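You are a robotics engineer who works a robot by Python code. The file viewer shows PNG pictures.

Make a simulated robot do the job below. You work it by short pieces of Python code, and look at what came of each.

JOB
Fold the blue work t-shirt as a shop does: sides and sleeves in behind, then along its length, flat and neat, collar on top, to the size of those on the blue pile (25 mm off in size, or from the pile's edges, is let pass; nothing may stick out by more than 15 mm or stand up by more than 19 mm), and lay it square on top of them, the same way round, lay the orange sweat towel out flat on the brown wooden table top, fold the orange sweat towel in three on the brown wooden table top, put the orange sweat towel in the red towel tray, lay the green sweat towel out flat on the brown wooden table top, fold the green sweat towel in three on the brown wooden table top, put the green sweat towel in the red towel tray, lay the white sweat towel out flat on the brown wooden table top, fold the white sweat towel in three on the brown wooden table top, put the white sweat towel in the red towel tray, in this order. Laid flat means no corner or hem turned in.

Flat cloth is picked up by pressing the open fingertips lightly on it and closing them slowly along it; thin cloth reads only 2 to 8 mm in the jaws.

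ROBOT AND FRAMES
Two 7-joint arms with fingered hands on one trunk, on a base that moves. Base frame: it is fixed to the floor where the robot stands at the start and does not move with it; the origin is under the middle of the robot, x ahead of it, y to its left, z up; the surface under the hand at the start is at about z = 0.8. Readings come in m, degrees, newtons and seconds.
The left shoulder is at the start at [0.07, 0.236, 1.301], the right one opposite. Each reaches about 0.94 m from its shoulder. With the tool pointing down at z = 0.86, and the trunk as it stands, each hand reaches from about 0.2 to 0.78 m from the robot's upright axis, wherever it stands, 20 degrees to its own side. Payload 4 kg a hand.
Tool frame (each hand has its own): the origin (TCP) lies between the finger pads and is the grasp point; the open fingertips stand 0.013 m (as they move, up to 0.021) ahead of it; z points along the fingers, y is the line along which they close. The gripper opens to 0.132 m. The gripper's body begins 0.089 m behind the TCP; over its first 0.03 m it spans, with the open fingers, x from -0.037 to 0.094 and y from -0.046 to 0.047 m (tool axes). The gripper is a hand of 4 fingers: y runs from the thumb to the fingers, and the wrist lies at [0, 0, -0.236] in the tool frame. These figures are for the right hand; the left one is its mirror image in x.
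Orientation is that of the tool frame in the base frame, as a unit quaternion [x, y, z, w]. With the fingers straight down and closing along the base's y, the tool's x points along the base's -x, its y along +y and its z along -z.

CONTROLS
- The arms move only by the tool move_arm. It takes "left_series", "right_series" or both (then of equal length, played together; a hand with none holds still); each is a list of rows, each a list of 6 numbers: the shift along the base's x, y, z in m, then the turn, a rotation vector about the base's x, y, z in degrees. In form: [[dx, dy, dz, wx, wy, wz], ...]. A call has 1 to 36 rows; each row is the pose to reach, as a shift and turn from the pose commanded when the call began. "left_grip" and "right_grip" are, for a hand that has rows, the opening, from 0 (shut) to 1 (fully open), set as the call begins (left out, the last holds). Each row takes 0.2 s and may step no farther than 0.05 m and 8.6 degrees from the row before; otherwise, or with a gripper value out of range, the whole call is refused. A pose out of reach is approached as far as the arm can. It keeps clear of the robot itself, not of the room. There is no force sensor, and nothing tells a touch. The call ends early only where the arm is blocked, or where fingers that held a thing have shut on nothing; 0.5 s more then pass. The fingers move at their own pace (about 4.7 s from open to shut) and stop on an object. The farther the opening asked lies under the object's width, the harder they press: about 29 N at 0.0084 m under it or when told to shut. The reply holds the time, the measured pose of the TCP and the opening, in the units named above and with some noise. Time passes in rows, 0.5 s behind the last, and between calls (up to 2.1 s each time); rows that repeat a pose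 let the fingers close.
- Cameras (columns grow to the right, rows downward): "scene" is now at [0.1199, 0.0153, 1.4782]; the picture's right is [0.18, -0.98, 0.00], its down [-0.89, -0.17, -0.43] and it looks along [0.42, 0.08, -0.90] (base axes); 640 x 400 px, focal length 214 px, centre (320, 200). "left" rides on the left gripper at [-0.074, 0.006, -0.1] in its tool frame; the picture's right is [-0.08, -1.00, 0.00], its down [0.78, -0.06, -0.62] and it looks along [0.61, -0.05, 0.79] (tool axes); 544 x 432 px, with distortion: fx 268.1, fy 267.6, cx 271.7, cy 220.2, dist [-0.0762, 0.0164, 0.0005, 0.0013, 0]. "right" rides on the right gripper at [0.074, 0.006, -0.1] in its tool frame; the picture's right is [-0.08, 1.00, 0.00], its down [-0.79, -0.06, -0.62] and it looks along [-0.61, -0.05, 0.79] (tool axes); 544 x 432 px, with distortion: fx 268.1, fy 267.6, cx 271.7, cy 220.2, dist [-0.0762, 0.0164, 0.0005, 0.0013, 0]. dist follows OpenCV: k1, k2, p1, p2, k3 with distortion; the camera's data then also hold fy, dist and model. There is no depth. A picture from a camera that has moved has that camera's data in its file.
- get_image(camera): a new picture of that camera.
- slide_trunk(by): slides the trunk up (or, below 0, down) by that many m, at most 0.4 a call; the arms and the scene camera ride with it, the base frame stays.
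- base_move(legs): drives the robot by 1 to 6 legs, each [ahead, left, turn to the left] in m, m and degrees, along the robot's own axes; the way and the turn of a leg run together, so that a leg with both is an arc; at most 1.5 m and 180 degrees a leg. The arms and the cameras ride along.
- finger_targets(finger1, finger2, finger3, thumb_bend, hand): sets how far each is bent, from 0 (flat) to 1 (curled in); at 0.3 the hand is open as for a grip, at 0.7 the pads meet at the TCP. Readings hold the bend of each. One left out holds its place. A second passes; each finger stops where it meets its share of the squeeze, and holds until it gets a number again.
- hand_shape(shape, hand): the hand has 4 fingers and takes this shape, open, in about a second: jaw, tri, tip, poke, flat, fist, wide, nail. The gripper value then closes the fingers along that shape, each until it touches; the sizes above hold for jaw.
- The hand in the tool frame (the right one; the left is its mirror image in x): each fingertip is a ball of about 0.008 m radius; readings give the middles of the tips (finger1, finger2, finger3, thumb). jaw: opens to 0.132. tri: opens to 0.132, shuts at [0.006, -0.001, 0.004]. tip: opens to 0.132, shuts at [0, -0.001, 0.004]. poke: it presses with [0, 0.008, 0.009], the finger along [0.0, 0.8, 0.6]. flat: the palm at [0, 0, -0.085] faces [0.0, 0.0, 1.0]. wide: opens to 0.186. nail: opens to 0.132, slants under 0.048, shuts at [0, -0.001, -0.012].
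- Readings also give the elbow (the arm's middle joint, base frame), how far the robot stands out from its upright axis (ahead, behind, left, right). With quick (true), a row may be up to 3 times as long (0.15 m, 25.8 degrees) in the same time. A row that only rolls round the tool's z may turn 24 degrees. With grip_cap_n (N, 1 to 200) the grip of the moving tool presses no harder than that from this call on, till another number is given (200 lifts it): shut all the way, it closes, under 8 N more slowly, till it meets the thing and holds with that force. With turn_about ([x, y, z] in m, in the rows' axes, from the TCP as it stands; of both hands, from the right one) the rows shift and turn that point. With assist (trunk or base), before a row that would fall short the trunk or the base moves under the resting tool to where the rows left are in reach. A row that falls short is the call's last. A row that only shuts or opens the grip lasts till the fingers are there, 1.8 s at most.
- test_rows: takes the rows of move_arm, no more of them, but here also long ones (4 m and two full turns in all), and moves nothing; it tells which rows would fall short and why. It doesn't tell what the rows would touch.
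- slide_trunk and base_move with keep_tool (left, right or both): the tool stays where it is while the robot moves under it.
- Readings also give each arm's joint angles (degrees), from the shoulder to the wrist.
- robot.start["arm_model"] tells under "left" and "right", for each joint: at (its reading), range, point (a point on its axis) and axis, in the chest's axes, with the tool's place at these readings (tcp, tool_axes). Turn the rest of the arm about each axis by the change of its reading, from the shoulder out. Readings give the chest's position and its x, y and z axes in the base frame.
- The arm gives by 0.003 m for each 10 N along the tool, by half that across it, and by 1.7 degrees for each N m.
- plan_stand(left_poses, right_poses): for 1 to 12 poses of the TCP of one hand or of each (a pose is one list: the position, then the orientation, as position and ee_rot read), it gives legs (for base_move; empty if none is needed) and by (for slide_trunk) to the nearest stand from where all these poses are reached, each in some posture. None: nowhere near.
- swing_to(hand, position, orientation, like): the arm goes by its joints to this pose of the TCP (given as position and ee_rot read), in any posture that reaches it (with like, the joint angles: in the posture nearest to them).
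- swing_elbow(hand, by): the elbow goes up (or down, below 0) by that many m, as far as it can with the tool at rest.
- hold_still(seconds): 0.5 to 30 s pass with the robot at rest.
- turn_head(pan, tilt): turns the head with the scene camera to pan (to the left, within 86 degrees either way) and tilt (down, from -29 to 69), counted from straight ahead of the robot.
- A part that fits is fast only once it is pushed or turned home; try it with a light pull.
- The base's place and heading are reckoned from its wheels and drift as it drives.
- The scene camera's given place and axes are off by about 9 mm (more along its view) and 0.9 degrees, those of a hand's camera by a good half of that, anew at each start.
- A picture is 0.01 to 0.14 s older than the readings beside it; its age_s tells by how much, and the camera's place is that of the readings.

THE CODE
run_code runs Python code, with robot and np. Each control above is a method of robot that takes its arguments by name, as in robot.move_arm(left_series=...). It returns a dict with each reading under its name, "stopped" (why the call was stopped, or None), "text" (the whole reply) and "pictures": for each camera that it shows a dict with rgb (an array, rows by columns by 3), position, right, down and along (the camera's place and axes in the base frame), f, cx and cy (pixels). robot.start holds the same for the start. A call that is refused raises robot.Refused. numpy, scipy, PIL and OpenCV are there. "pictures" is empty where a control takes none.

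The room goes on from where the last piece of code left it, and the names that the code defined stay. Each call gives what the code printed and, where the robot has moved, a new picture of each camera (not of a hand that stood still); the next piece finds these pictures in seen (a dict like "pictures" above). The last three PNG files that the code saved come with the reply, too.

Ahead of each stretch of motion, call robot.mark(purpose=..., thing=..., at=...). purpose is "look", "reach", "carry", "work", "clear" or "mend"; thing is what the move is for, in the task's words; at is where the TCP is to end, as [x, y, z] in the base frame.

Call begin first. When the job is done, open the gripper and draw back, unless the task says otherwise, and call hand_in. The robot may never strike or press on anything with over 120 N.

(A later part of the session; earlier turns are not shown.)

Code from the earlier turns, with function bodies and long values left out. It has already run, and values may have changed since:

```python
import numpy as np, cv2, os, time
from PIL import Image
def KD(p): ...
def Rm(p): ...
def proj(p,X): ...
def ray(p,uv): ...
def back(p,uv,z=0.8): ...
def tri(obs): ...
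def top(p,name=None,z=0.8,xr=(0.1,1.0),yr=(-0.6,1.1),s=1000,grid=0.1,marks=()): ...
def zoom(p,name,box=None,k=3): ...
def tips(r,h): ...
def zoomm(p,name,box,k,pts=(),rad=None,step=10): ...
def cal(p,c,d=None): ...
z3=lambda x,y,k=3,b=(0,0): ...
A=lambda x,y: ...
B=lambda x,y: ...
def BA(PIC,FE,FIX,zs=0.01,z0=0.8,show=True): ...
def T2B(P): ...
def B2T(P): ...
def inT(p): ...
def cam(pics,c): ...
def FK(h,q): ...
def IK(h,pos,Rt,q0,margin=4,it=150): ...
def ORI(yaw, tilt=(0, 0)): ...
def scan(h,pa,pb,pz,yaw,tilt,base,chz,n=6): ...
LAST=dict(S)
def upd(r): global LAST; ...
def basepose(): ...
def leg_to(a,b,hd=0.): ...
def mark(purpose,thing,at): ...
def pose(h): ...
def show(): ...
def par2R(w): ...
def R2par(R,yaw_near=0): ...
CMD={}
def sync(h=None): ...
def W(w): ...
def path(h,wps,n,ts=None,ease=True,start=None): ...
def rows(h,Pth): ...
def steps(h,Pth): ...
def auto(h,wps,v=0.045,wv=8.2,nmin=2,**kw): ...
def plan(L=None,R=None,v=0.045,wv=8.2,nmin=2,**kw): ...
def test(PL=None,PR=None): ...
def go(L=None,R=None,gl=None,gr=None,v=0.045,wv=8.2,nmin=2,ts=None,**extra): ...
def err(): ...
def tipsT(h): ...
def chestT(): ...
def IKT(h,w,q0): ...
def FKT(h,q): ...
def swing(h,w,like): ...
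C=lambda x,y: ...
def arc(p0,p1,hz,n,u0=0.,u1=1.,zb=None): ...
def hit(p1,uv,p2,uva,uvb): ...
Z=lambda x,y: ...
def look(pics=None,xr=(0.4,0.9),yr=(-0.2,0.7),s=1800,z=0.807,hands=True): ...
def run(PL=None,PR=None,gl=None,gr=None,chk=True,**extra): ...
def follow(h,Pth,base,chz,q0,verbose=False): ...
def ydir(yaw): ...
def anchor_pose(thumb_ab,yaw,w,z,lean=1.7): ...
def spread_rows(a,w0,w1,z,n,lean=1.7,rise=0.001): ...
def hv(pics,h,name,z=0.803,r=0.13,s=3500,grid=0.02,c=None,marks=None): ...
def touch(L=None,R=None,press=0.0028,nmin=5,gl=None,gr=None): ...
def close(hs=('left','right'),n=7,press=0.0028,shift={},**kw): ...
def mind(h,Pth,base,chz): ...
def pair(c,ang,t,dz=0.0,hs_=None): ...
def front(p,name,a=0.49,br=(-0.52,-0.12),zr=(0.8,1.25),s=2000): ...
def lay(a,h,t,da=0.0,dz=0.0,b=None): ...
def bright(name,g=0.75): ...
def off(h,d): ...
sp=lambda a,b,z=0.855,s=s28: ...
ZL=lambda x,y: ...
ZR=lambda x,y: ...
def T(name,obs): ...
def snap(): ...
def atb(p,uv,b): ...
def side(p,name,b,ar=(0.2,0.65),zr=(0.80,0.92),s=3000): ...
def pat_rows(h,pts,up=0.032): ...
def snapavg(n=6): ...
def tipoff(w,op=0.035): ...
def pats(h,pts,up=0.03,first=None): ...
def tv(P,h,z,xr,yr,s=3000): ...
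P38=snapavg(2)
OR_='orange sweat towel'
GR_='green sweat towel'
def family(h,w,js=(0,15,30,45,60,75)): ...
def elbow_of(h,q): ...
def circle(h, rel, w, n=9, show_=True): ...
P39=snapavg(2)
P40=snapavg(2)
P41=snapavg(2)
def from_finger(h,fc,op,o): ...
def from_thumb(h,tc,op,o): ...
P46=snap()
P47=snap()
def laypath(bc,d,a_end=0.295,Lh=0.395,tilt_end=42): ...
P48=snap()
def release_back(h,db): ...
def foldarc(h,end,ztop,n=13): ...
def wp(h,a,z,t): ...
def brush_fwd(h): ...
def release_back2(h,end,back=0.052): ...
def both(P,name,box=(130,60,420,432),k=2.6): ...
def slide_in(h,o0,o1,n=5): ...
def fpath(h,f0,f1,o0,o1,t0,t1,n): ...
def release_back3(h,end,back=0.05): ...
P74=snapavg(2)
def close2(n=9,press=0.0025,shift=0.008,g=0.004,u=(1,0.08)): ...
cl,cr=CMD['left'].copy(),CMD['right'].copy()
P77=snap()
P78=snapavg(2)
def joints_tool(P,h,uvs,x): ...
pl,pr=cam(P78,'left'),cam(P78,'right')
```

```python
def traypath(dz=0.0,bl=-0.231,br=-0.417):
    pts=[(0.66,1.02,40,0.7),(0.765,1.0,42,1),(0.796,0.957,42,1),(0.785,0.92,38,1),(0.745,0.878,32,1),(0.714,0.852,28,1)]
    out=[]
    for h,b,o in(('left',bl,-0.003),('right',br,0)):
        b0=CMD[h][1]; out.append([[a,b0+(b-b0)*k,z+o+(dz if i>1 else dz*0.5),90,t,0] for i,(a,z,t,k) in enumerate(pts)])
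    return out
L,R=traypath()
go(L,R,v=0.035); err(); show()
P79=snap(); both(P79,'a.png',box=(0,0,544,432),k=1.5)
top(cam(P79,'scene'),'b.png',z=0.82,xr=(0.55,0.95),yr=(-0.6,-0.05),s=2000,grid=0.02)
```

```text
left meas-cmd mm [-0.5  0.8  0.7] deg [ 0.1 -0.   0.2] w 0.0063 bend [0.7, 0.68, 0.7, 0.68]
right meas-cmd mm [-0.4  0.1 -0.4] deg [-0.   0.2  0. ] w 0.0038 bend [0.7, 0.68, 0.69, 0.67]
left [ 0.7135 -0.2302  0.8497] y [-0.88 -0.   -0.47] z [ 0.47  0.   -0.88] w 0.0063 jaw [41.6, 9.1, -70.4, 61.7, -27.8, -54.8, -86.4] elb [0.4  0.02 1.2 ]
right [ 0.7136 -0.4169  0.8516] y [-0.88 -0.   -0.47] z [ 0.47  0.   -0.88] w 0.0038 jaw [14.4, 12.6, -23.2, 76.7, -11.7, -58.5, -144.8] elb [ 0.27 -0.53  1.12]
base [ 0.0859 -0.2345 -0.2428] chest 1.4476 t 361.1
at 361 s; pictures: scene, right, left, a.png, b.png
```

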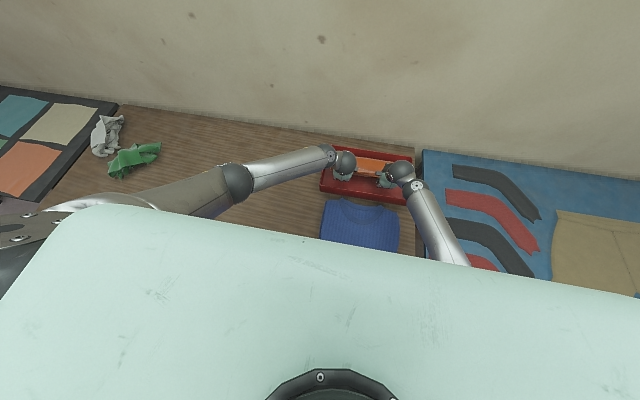

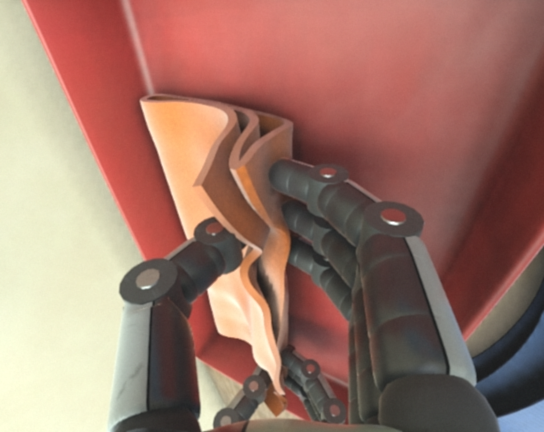

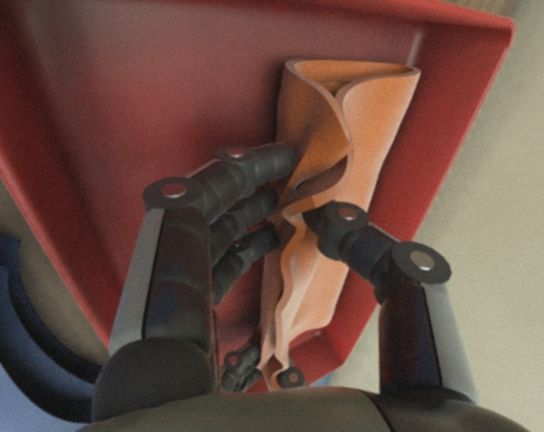

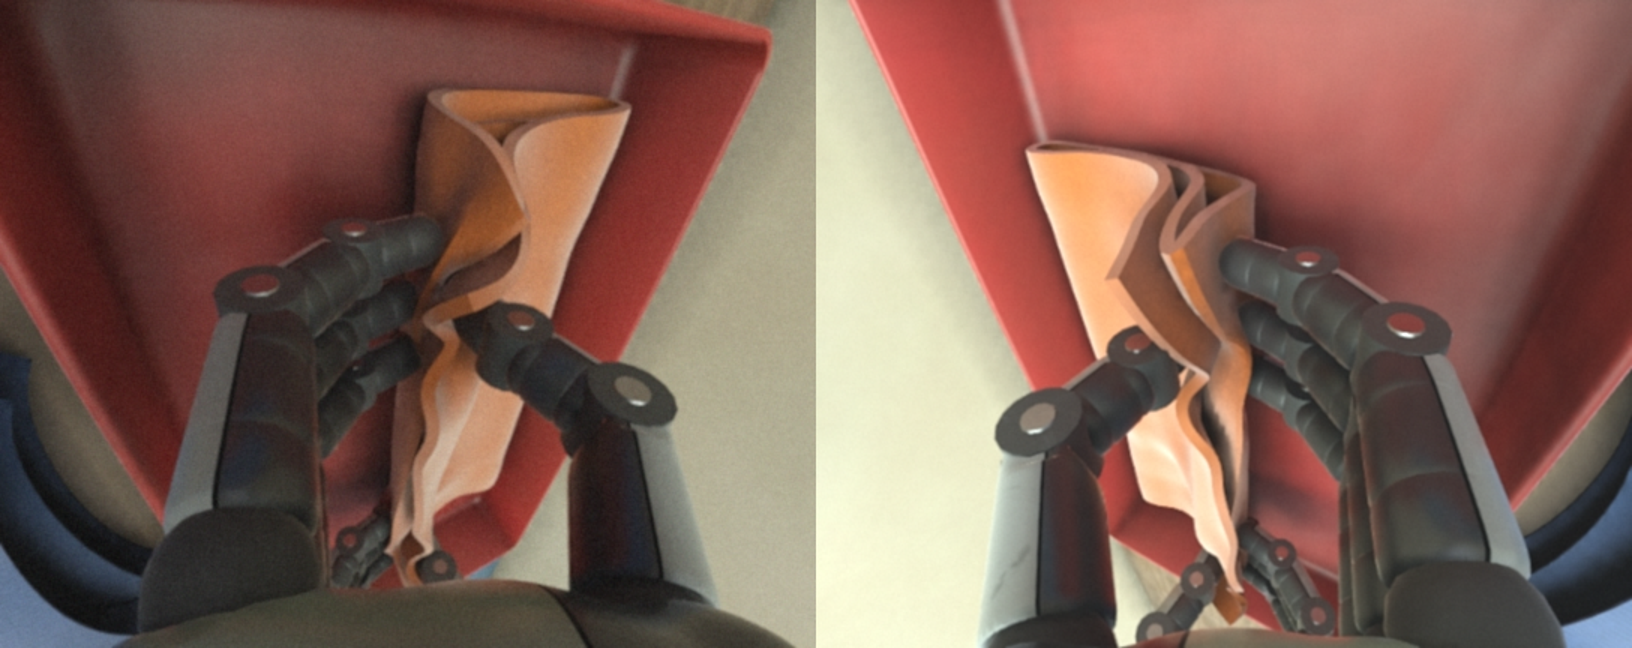

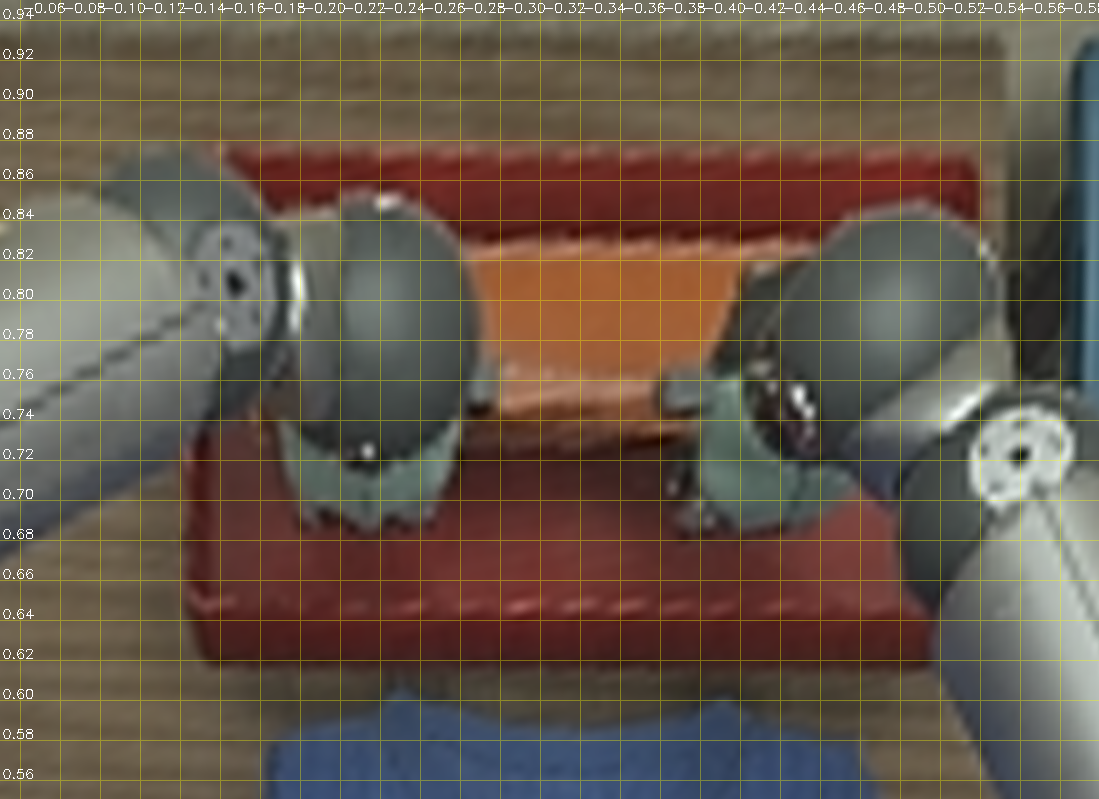

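```python
go([off('left',[-0.012,0,0])],[off('right',[-0.012,0,0])],nmin=2)
mark('clear',OR_,[0.64,-0.417,0.96])
def trayrel(h,dz=0):
    c=CMD[h].copy()
    P=[c+W([0.002,0,0.002]),c+W([0.002,0,0.004]),c+W([-0.004,0,0.007]),c+W([-0.014,0,0.010,0,-2]),c+W([-0.026,0,0.014,0,-4]),c+W([-0.038,0,0.024,0,-6]),c+W([-0.046,0,0.045,0,-8]),c+W([-0.05,0,0.075,0,-10]),c+W([-0.05,0,0.10,0,-12])]
    return np.array(P)
run(trayrel('left'),trayrel('right'),gl=0.034,gr=0.034); err()
P80=snapavg(2); both(P80,'a.png',box=(0,0,544,432),k=1.5)
Image.fromarray(np.hstack([tv(P80,'left',0.822,(0.62,0.87),(-0.33,-0.12),3000),tv(P80,'right',0.822,(0.62,0.87),(-0.52,-0.31),3000)])).save('c.png')
```

```text
left meas-cmd mm [-0.4  0.4  0.6] deg [-0.2 -0.2 -0.1] w 0.0347 bend [0.6, 0.6, 0.6, 0.59]
right meas-cmd mm [-0.8 -0.2 -0.2] deg [ 0.1  0.2 -0. ] w 0.0336 bend [0.6, 0.6, 0.6, 0.6]
at 364 s; pictures: scene, right, left, a.png, t.png, c.png
```

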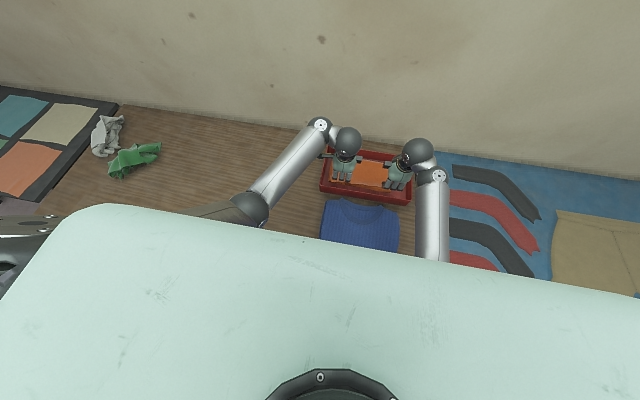

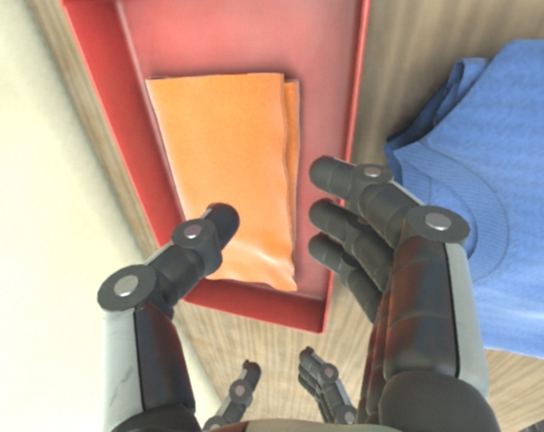

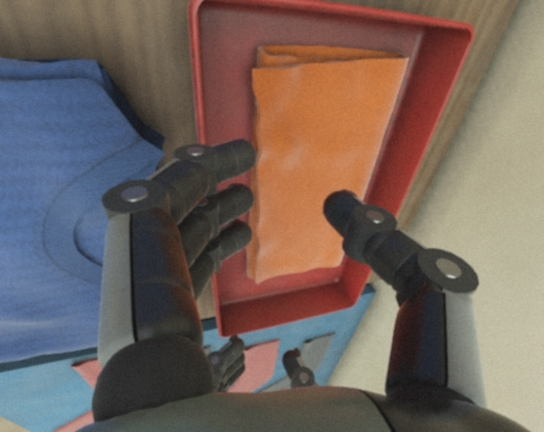

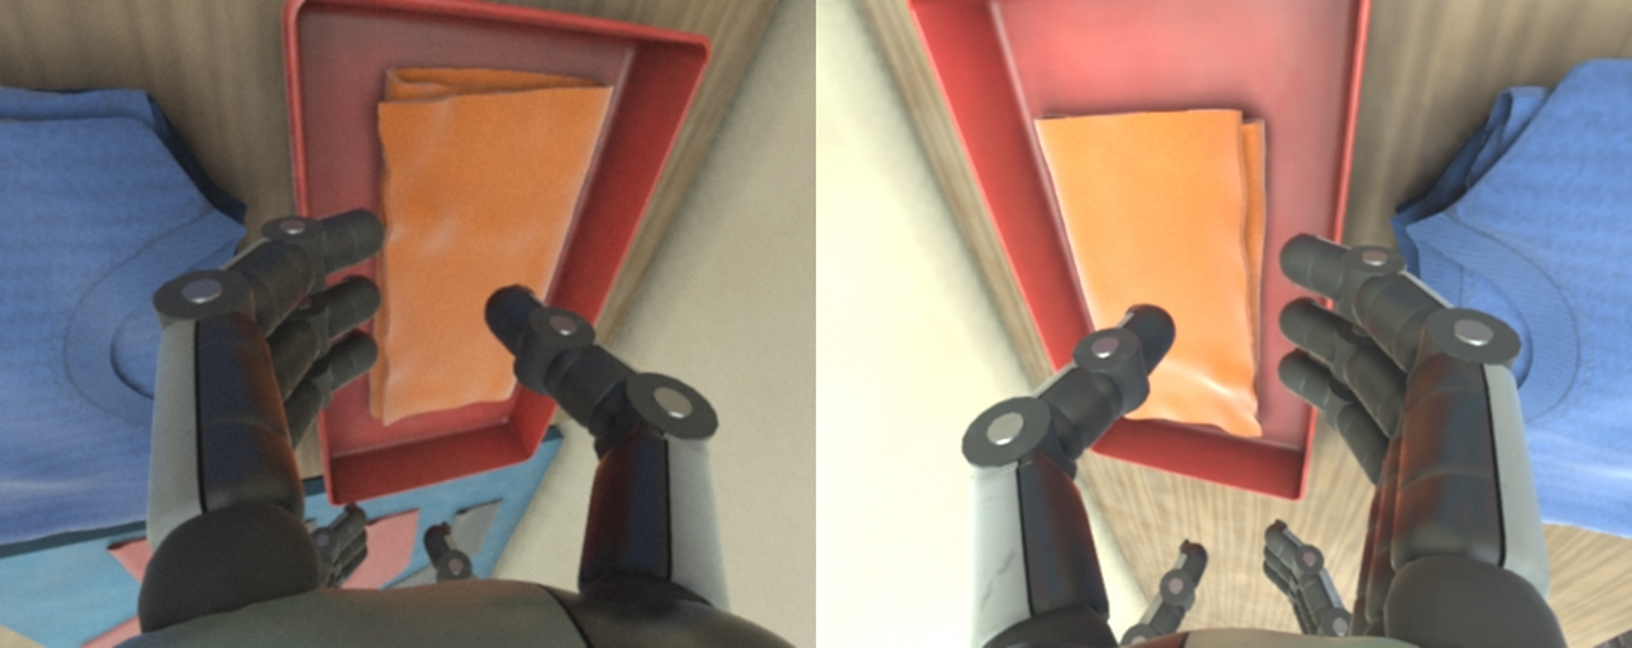

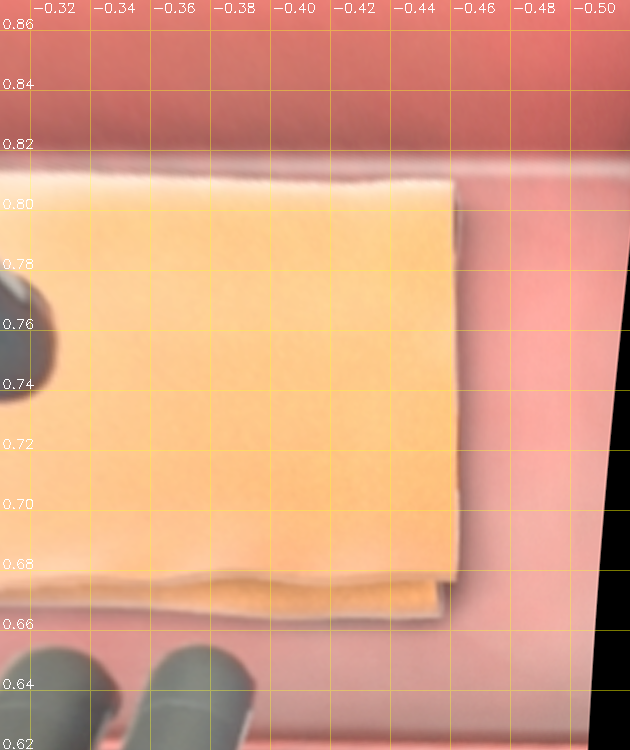

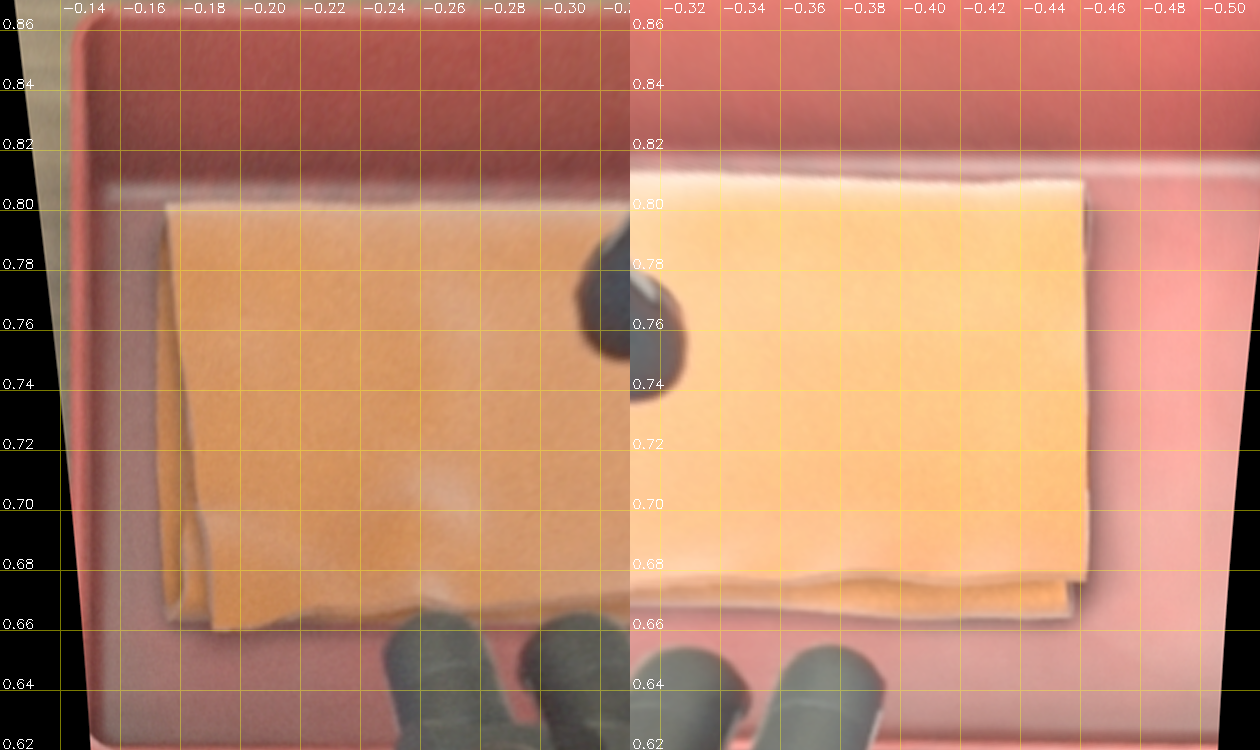

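```python
def crop(P,c,box,k):
    im=Image.fromarray(P[c]['rgb']).crop(box); return np.array(im.resize((im.width*k,im.height*k),Image.BICUBIC))
def gam(im,g=0.75): return np.clip((im/255.)**g*255,0,255).astype(np.uint8)
Image.fromarray(gam(np.hstack([crop(P39,'left',(290,145,410,275),6),crop(P40,'left',(170,255,290,385),6)]))).save('a.png')
Image.fromarray(np.hstack([crop(P47,'right',(340,20,460,140),6),crop(P46,'right',(0,60,120,180),6)])).save('b.png')
Image.fromarray(gam(np.hstack([crop(P74,'scene',(185,120,275,210),8),crop(P46,'scene',(305,100,395,190),8)]))).save('c.png')
```

```text
at 364 s; pictures: a.png, b.png, c.png
```

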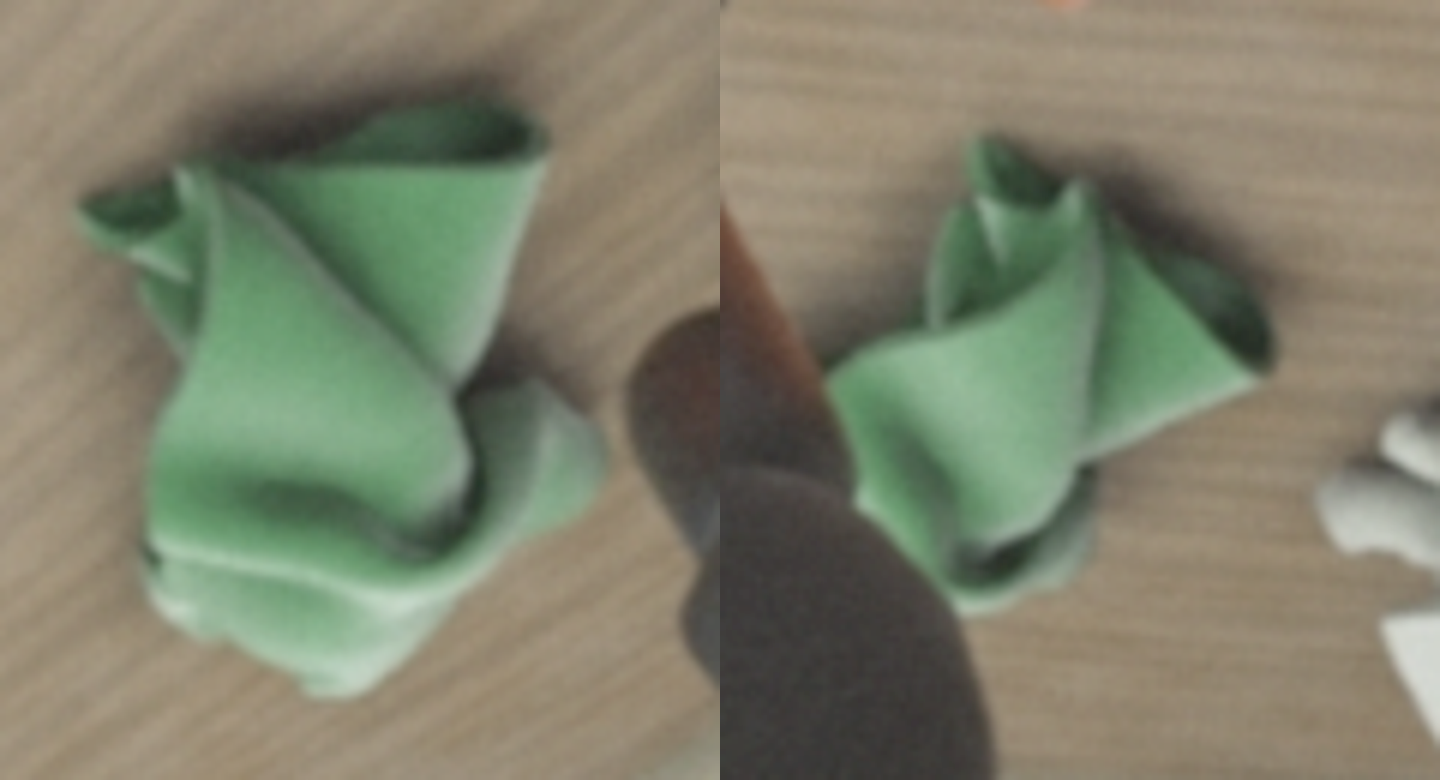

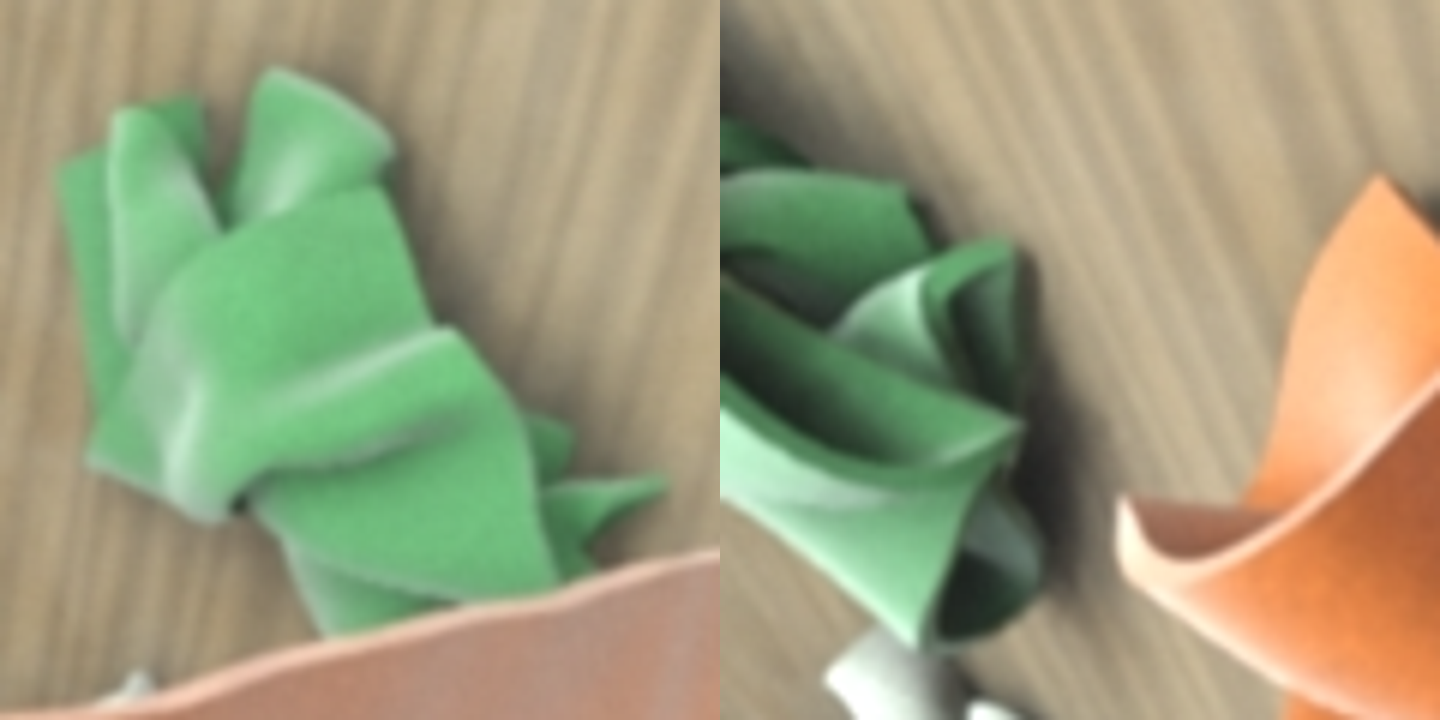

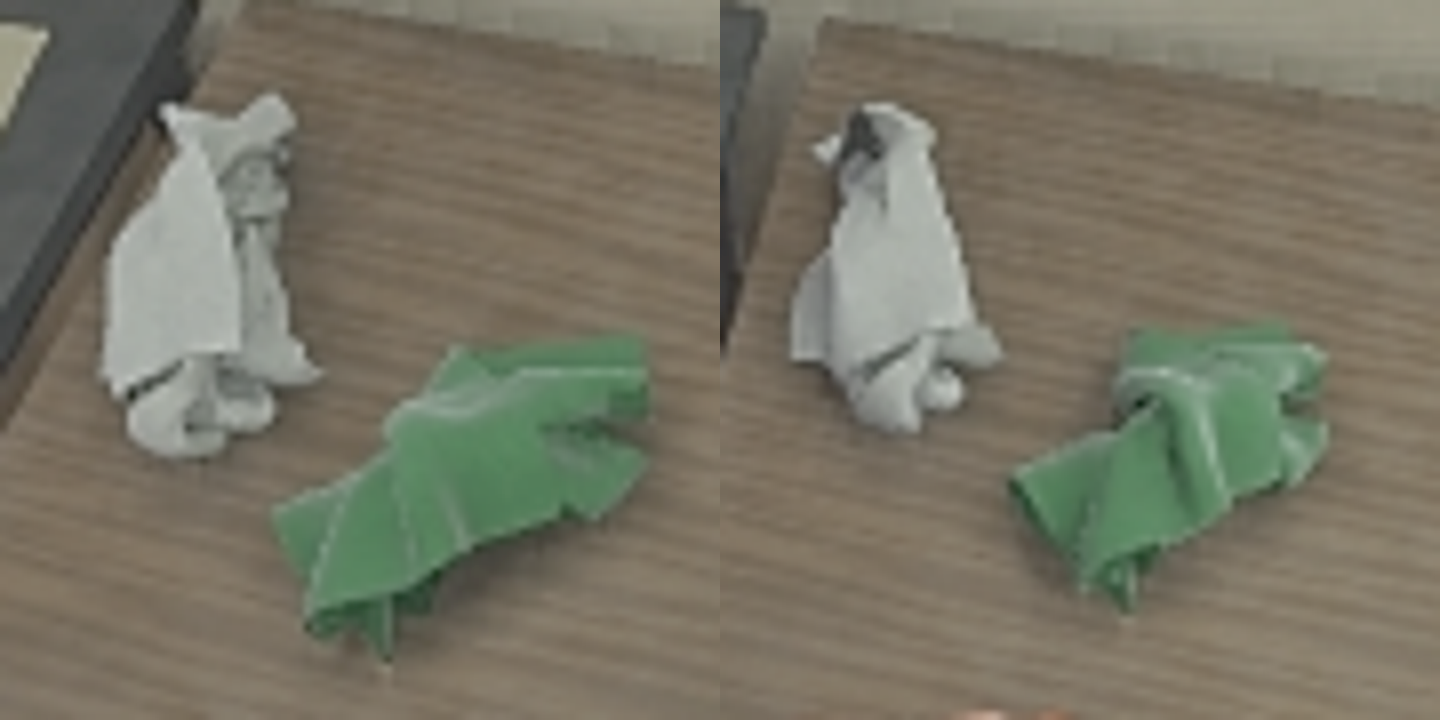

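```python
mark('reach',GR_,[0.58,0.61,0.97])
bp=basepose()
go([[bp[0]+0.54,bp[1]+0.11,0.97,90,12,0]],[[bp[0]+0.54,bp[1]-0.11,0.97,90,12,0]],gl=0.08,gr=0.08)
upd(robot.base_move(legs=[leg_to(0.035,0.71,0.0)])); sync(); show()
P81=snapavg(3)
zoom(P81['left'],'a.png',(130,40,460,340),4); bright('a.png'); zoom(P81['right'],'b.png',(80,40,410,340),4)
```

```text
left [0.5885 0.8132 0.9701] y [-0.98  0.01 -0.21] z [ 0.21  0.   -0.98] w 0.0784 jaw [10.2, -5.6, -6.5, 98.9, -38.4, -99.6, -135.2] elb [0.21 0.91 1.11]
right [0.5863 0.5921 0.9693] y [-0.98  0.01 -0.21] z [ 0.21 -0.   -0.98] w 0.0794 jaw [10.4, -4.2, -10.0, 98.6, -30.6, -98.9, -140.2] elb [0.21 0.5  1.11]
base [ 0.0458  0.7047 -1.0428] chest 1.4477 t 371.5
at 372 s; pictures: scene, right, left, a.png, b.png
```

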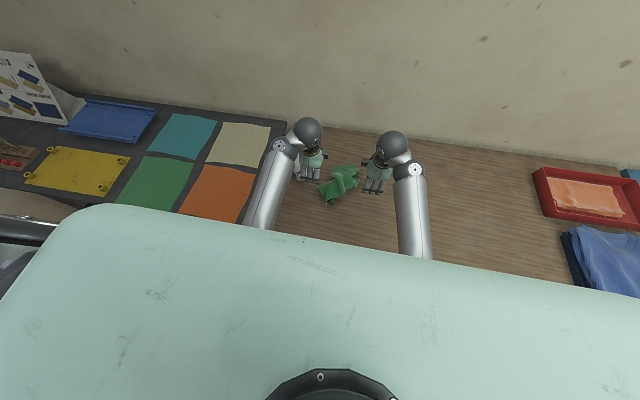

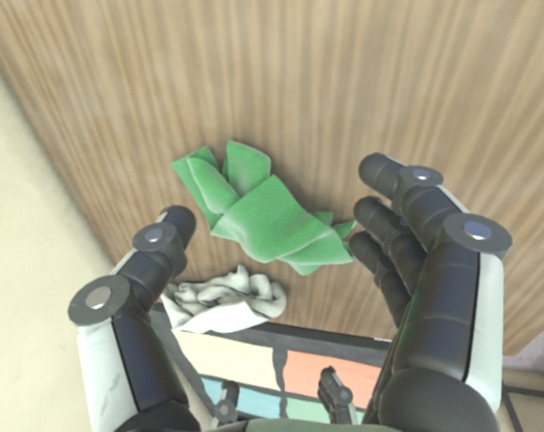

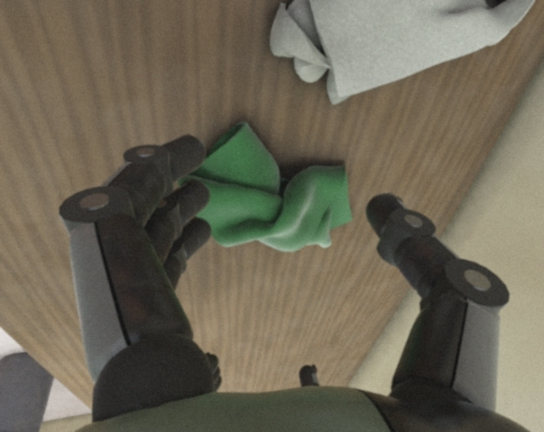

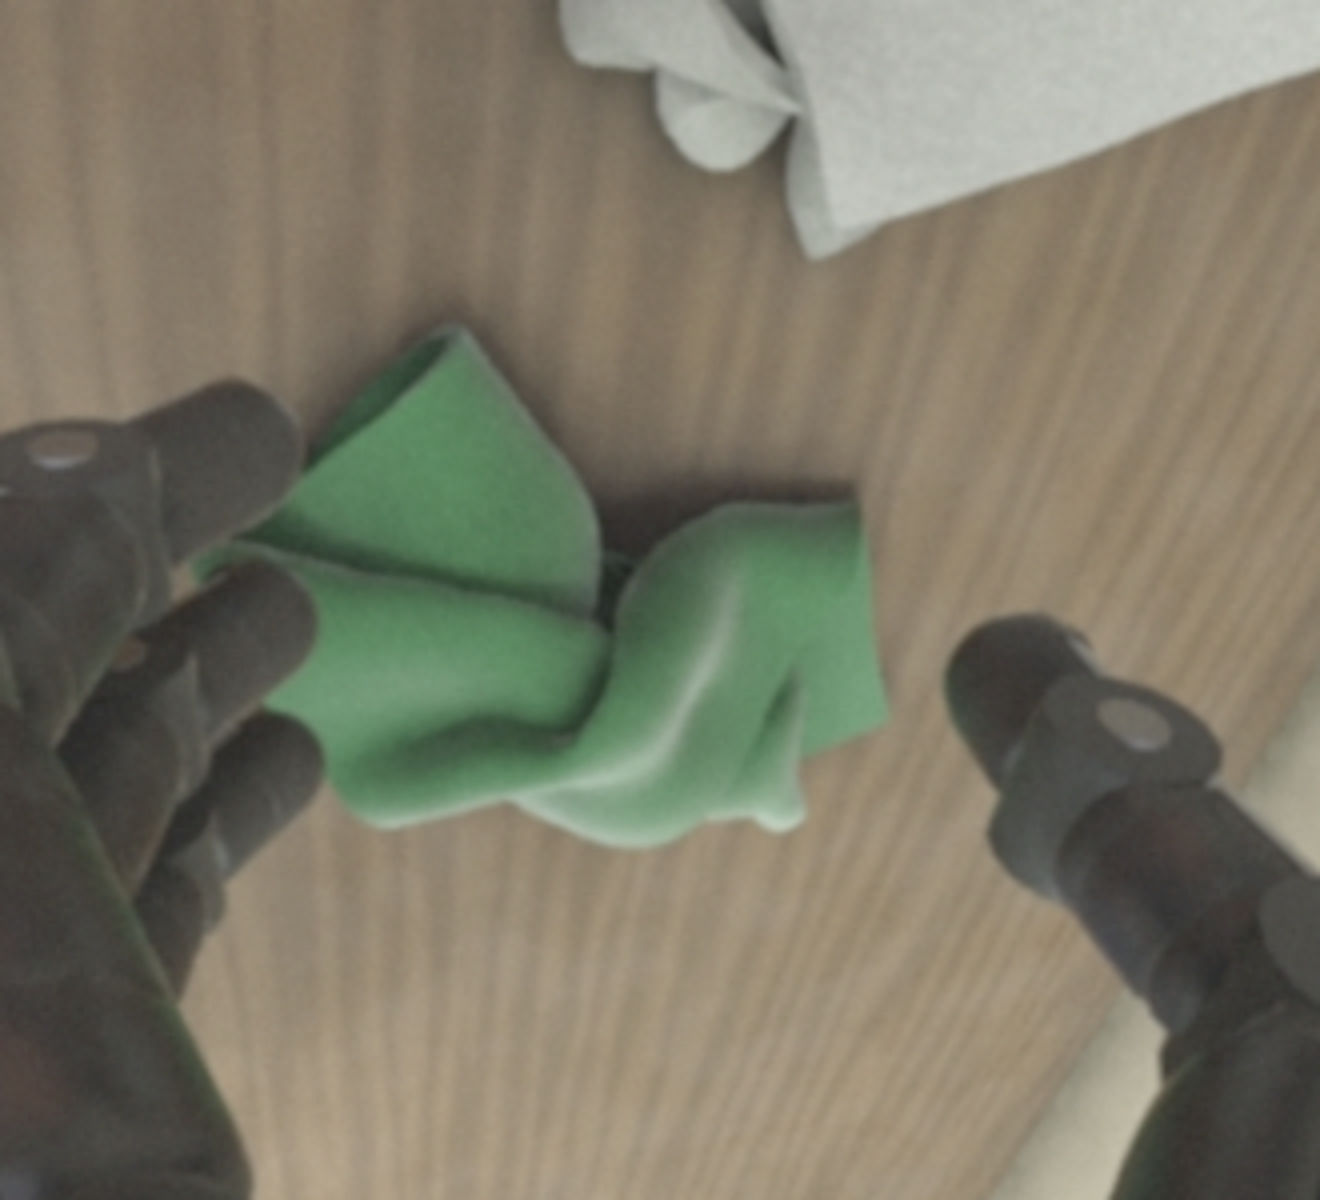

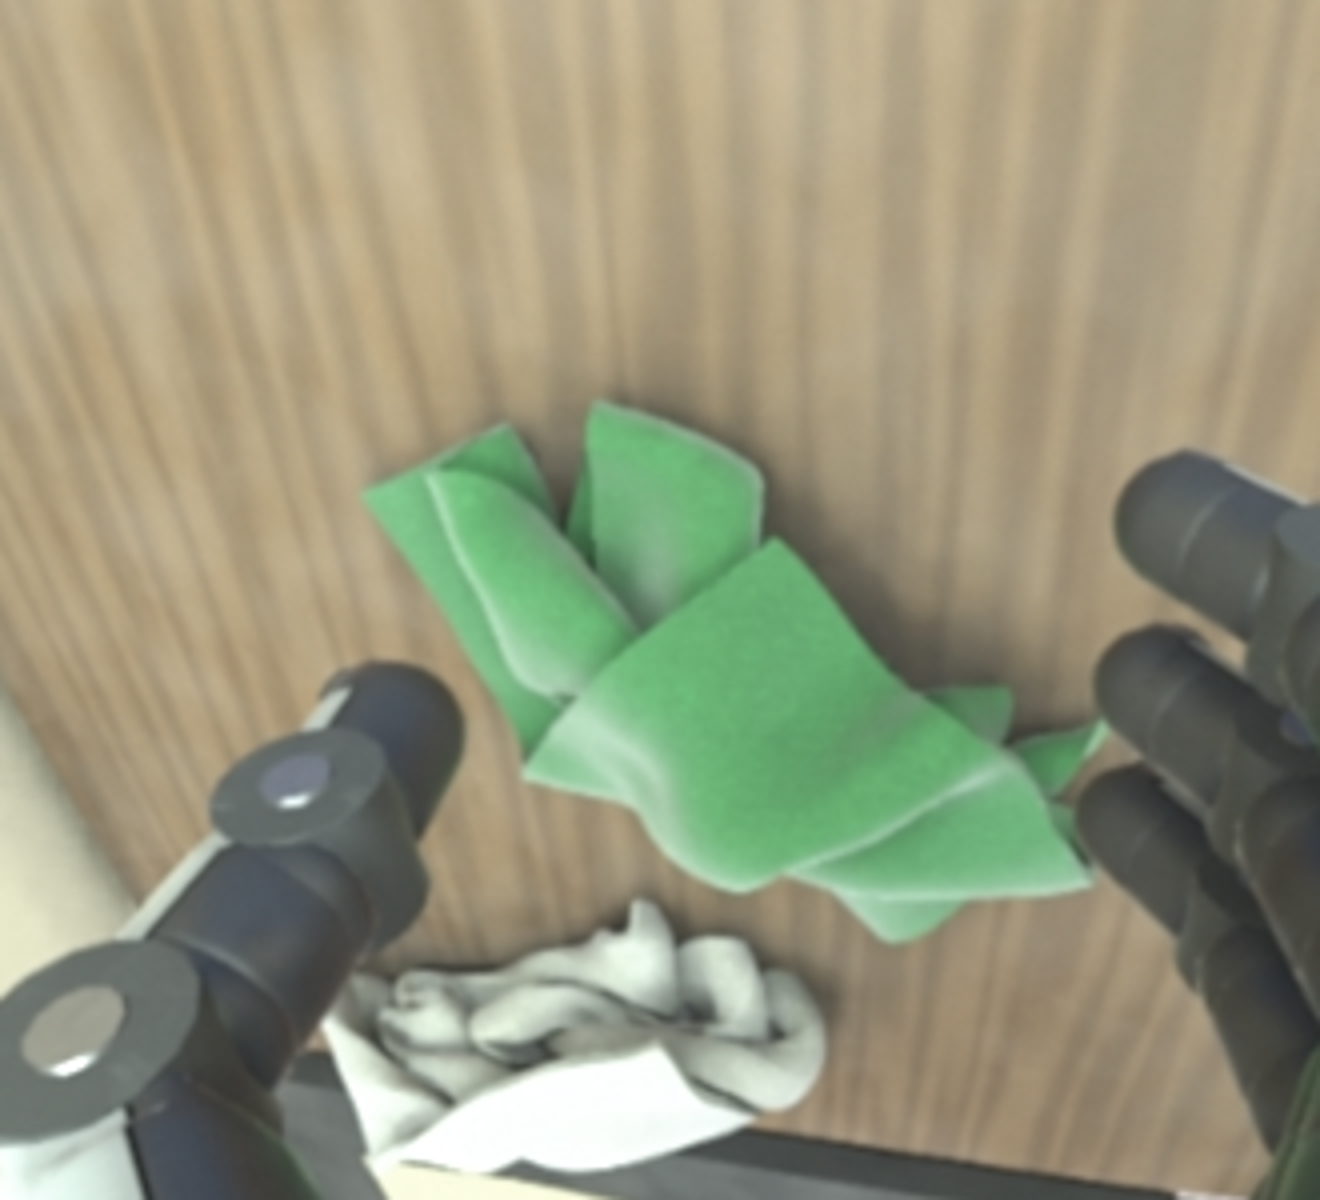

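```python
pl,pr,ps=[cam(P81,c) for c in('left','right','scene')]
p47=cam(P47,'right')
def zr(x,y): return (80+x/4,40+y/4)
def zl(x,y): return (130+x/4,40+y/4)
def z47(x,y): return (340+x/6,20+y/6)
T('G1',[(pr,zr(777,538)),(p47,z47(385,185))])
T('G2',[(pr,zr(365,495)),(pl,zl(887,720)),(p47,z47(58,165))])
T('fold',[(pr,zr(525,775)),(pl,zl(858,492)),(p47,z47(90,462))])
T('nearfold',[(pr,zr(1090,880)),(pl,zl(195,570))])
T('ridge end',[(pr,zr(1012,760)),(pl,zl(380,825)),(p47,z47(450,330))])
T('lobe',[(pr,zr(598,402)),(p47,z47(272,68))])
T('G3',[(pr,zr(1108,720)),(p47,z47(668,483))])
top(pr,'a.png',z=0.83,xr=(0.48,0.8),yr=(0.58,0.9),s=3200,grid=0.02)
top(ps,'b.png',z=0.83,xr=(0.48,0.8),yr=(0.58,0.9),s=3200,grid=0.02); bright('b.png')
```

```text
G1 [0.6261 0.6535 0.8166] [[-4.6, 3.9], [3.7, -2.1]]
G2 [0.7567 0.6531 0.8005] [[0.4, 4.0], [6.5, 1.0], [5.2, -3.1]]
fold [0.7175 0.7508 0.8126] [[0.9, 1.9], [10.1, 2.4], [5.6, -0.8]]
nearfold [0.5242 0.75   0.8324] [[3.6, 0.7], [4.5, -0.5]]
ridge end [0.5632 0.684  0.8657] [[-9.2, 3.8], [3.0, 3.8], [8.5, 0.2]]
lobe [0.6824 0.6246 0.7957] [[-5.6, 4.6], [4.4, -2.4]]
G3 [0.5307 0.7253 0.7937] [[-4.4, 4.0], [4.4, -2.4]]
at 372 s; pictures: a.png, b.png
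```

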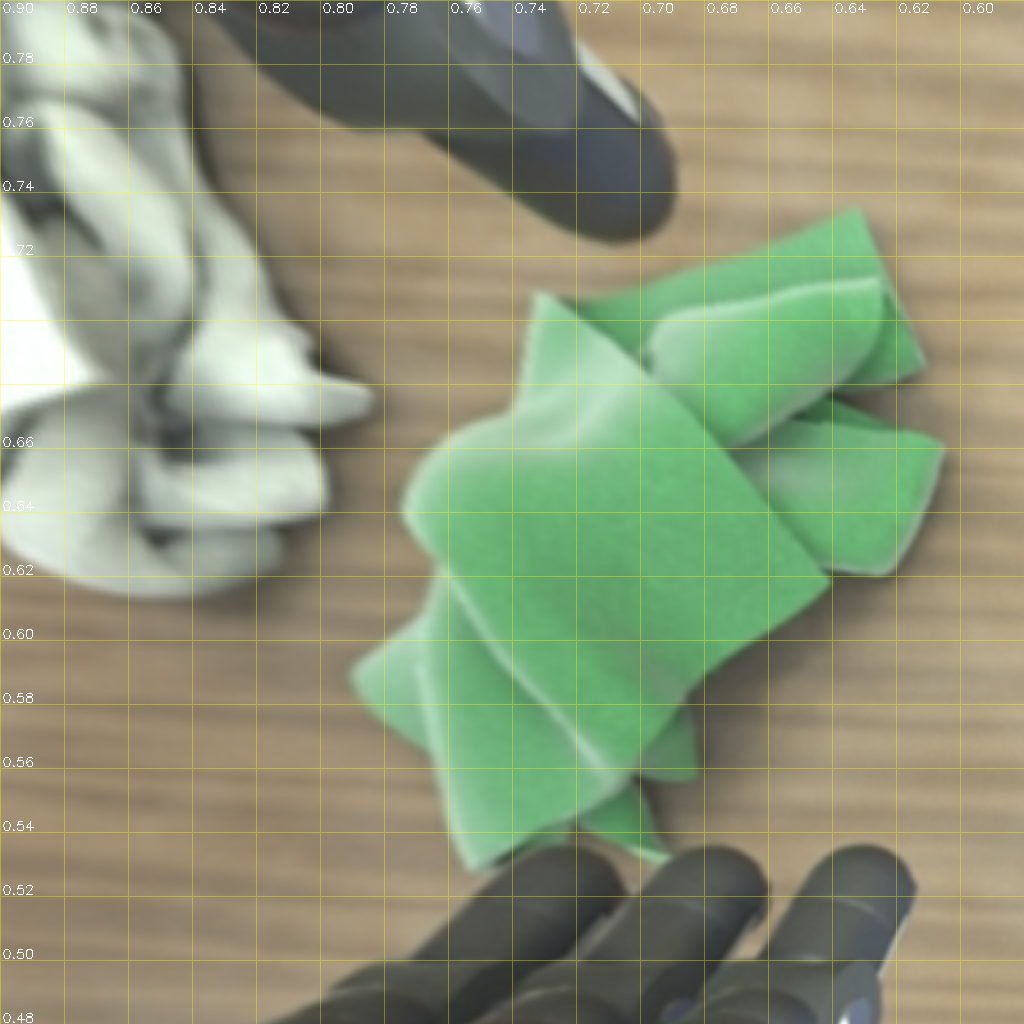

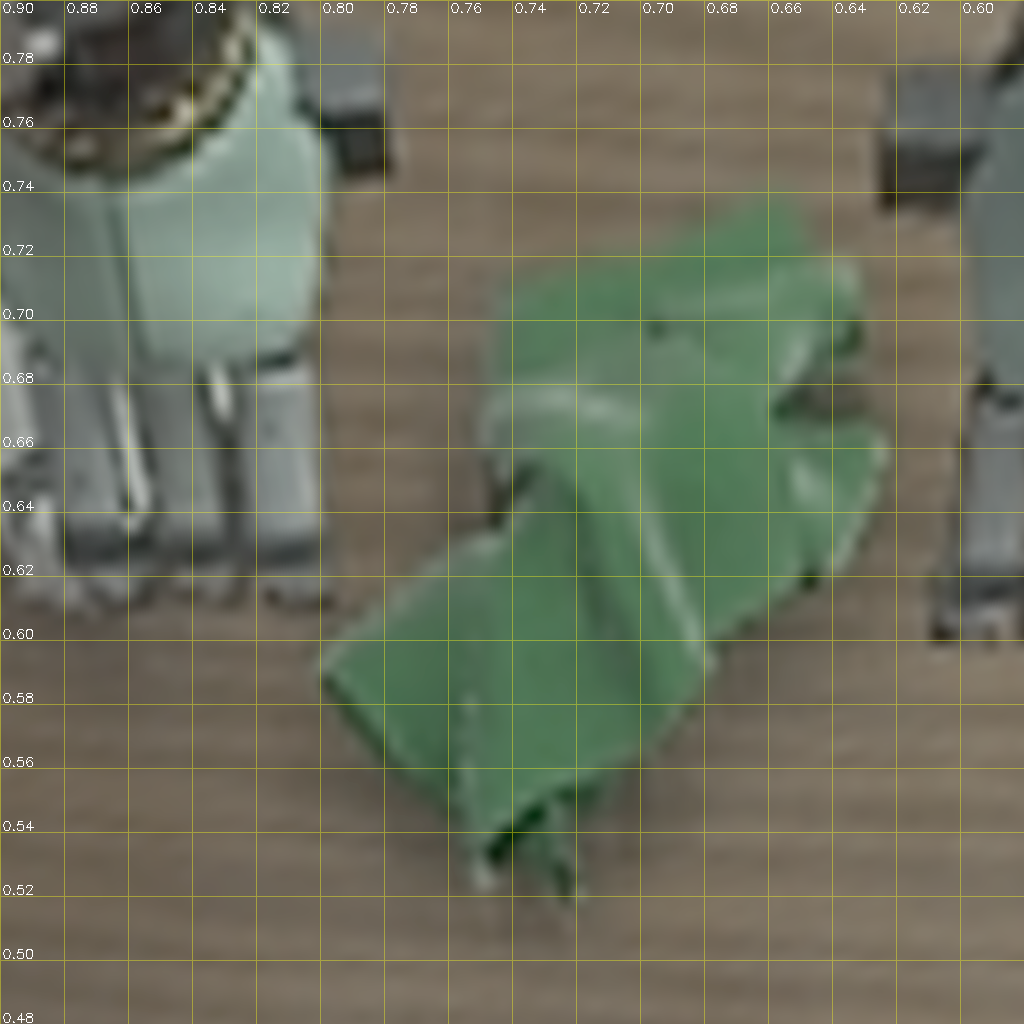

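```python
mark('reach',GR_,[0.612,0.665,0.835])
o=[12,0,24]
w=from_thumb('right',[0.598,0.595,0.835],0.055,o); print(w)
go(None,[w+W([0,-0.005,0.04,12]),w],gr=0.055,ts=[0.75,1]); show()
P82=snapavg(2)
zoom(P82['right'],'a.png',(130,80,460,400),4)
top(cam(P82,'right'),'b.png',z=0.83,xr=(0.54,0.72),yr=(0.56,0.78),s=4500,grid=0.02,marks=tipsT('right'))
```

```text
[ 0.59020331  0.62688239  0.8535735  12.          0.         24.        ]
Traceback (most recent call last):
  File "code168", line 4, in <module>
    go(None,[w+W([0,-0.005,0.04,12]),w],gr=0.055,ts=[0.75,1]); show()
    ~~^^^^^^^^^^^^^^^^^^^^^^^^^^^^^^^^^^^^^^^^^^^^^^^^^^^^^^^
  File "code11", line 65, in go
    PL,PR=plan(L,R,v,wv,nmin,ts=ts); return run(PL,PR,gl,gr,**extra)
                                            ~~~^^^^^^^^^^^^^^^^^^^^^
  File "code30", line 9, in run
    if not t.startswith('every row'): raise RuntimeError(t)
                                      ^^^^^^^^^^^^^^^^^^^^^
RuntimeError: right hand would fall short: row 4, 5, 6, 7, 8, 9, 10, 11, 12, 13, 14, 15, 16 (row 4: the arm would meet the robot's body; short by 0.003 m and 4.0 degrees; another posture of the arm reaches the last pose; with assist the robot looks for a place from which the rows are in reach)
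right fingertips at the last pose, as now bent (base frame): [[0.395, 0.776, 0.865], [0.416, 0.785, 0.868], [0.437, 0.794, 0.87], [0.456, 0.703, 0.83]]
at 372 s; pictures: scene
```

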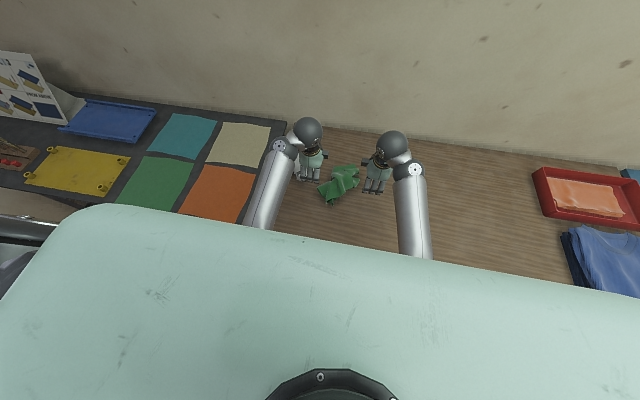

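```python
show()
P82=snapavg(6)
Image.fromarray(gam(crop(P82,'scene',(160,0,480,260),4))).save('s.png')
Image.fromarray(gam(crop(P82,'right',(0,0,544,432),2))).save('r.png')
Image.fromarray(gam(crop(P82,'left',(0,0,544,432),2))).save('l.png')
```

```text
left [0.5885 0.8132 0.9701] y [-0.98  0.01 -0.21] z [ 0.21  0.   -0.98] w 0.0784 jaw [10.2, -5.6, -6.5, 98.9, -38.4, -99.6, -135.2] elb [0.21 0.91 1.11]
right [0.5863 0.5921 0.9693] y [-0.98  0.01 -0.21] z [ 0.21 -0.   -0.98] w 0.0794 jaw [10.4, -4.2, -10.0, 98.6, -30.6, -98.9, -140.2] elb [0.21 0.5  1.11]
base [ 0.0458  0.7047 -1.0428] chest 1.4477 t 371.5
at 372 s; pictures: s.png, r.png, l.png
```

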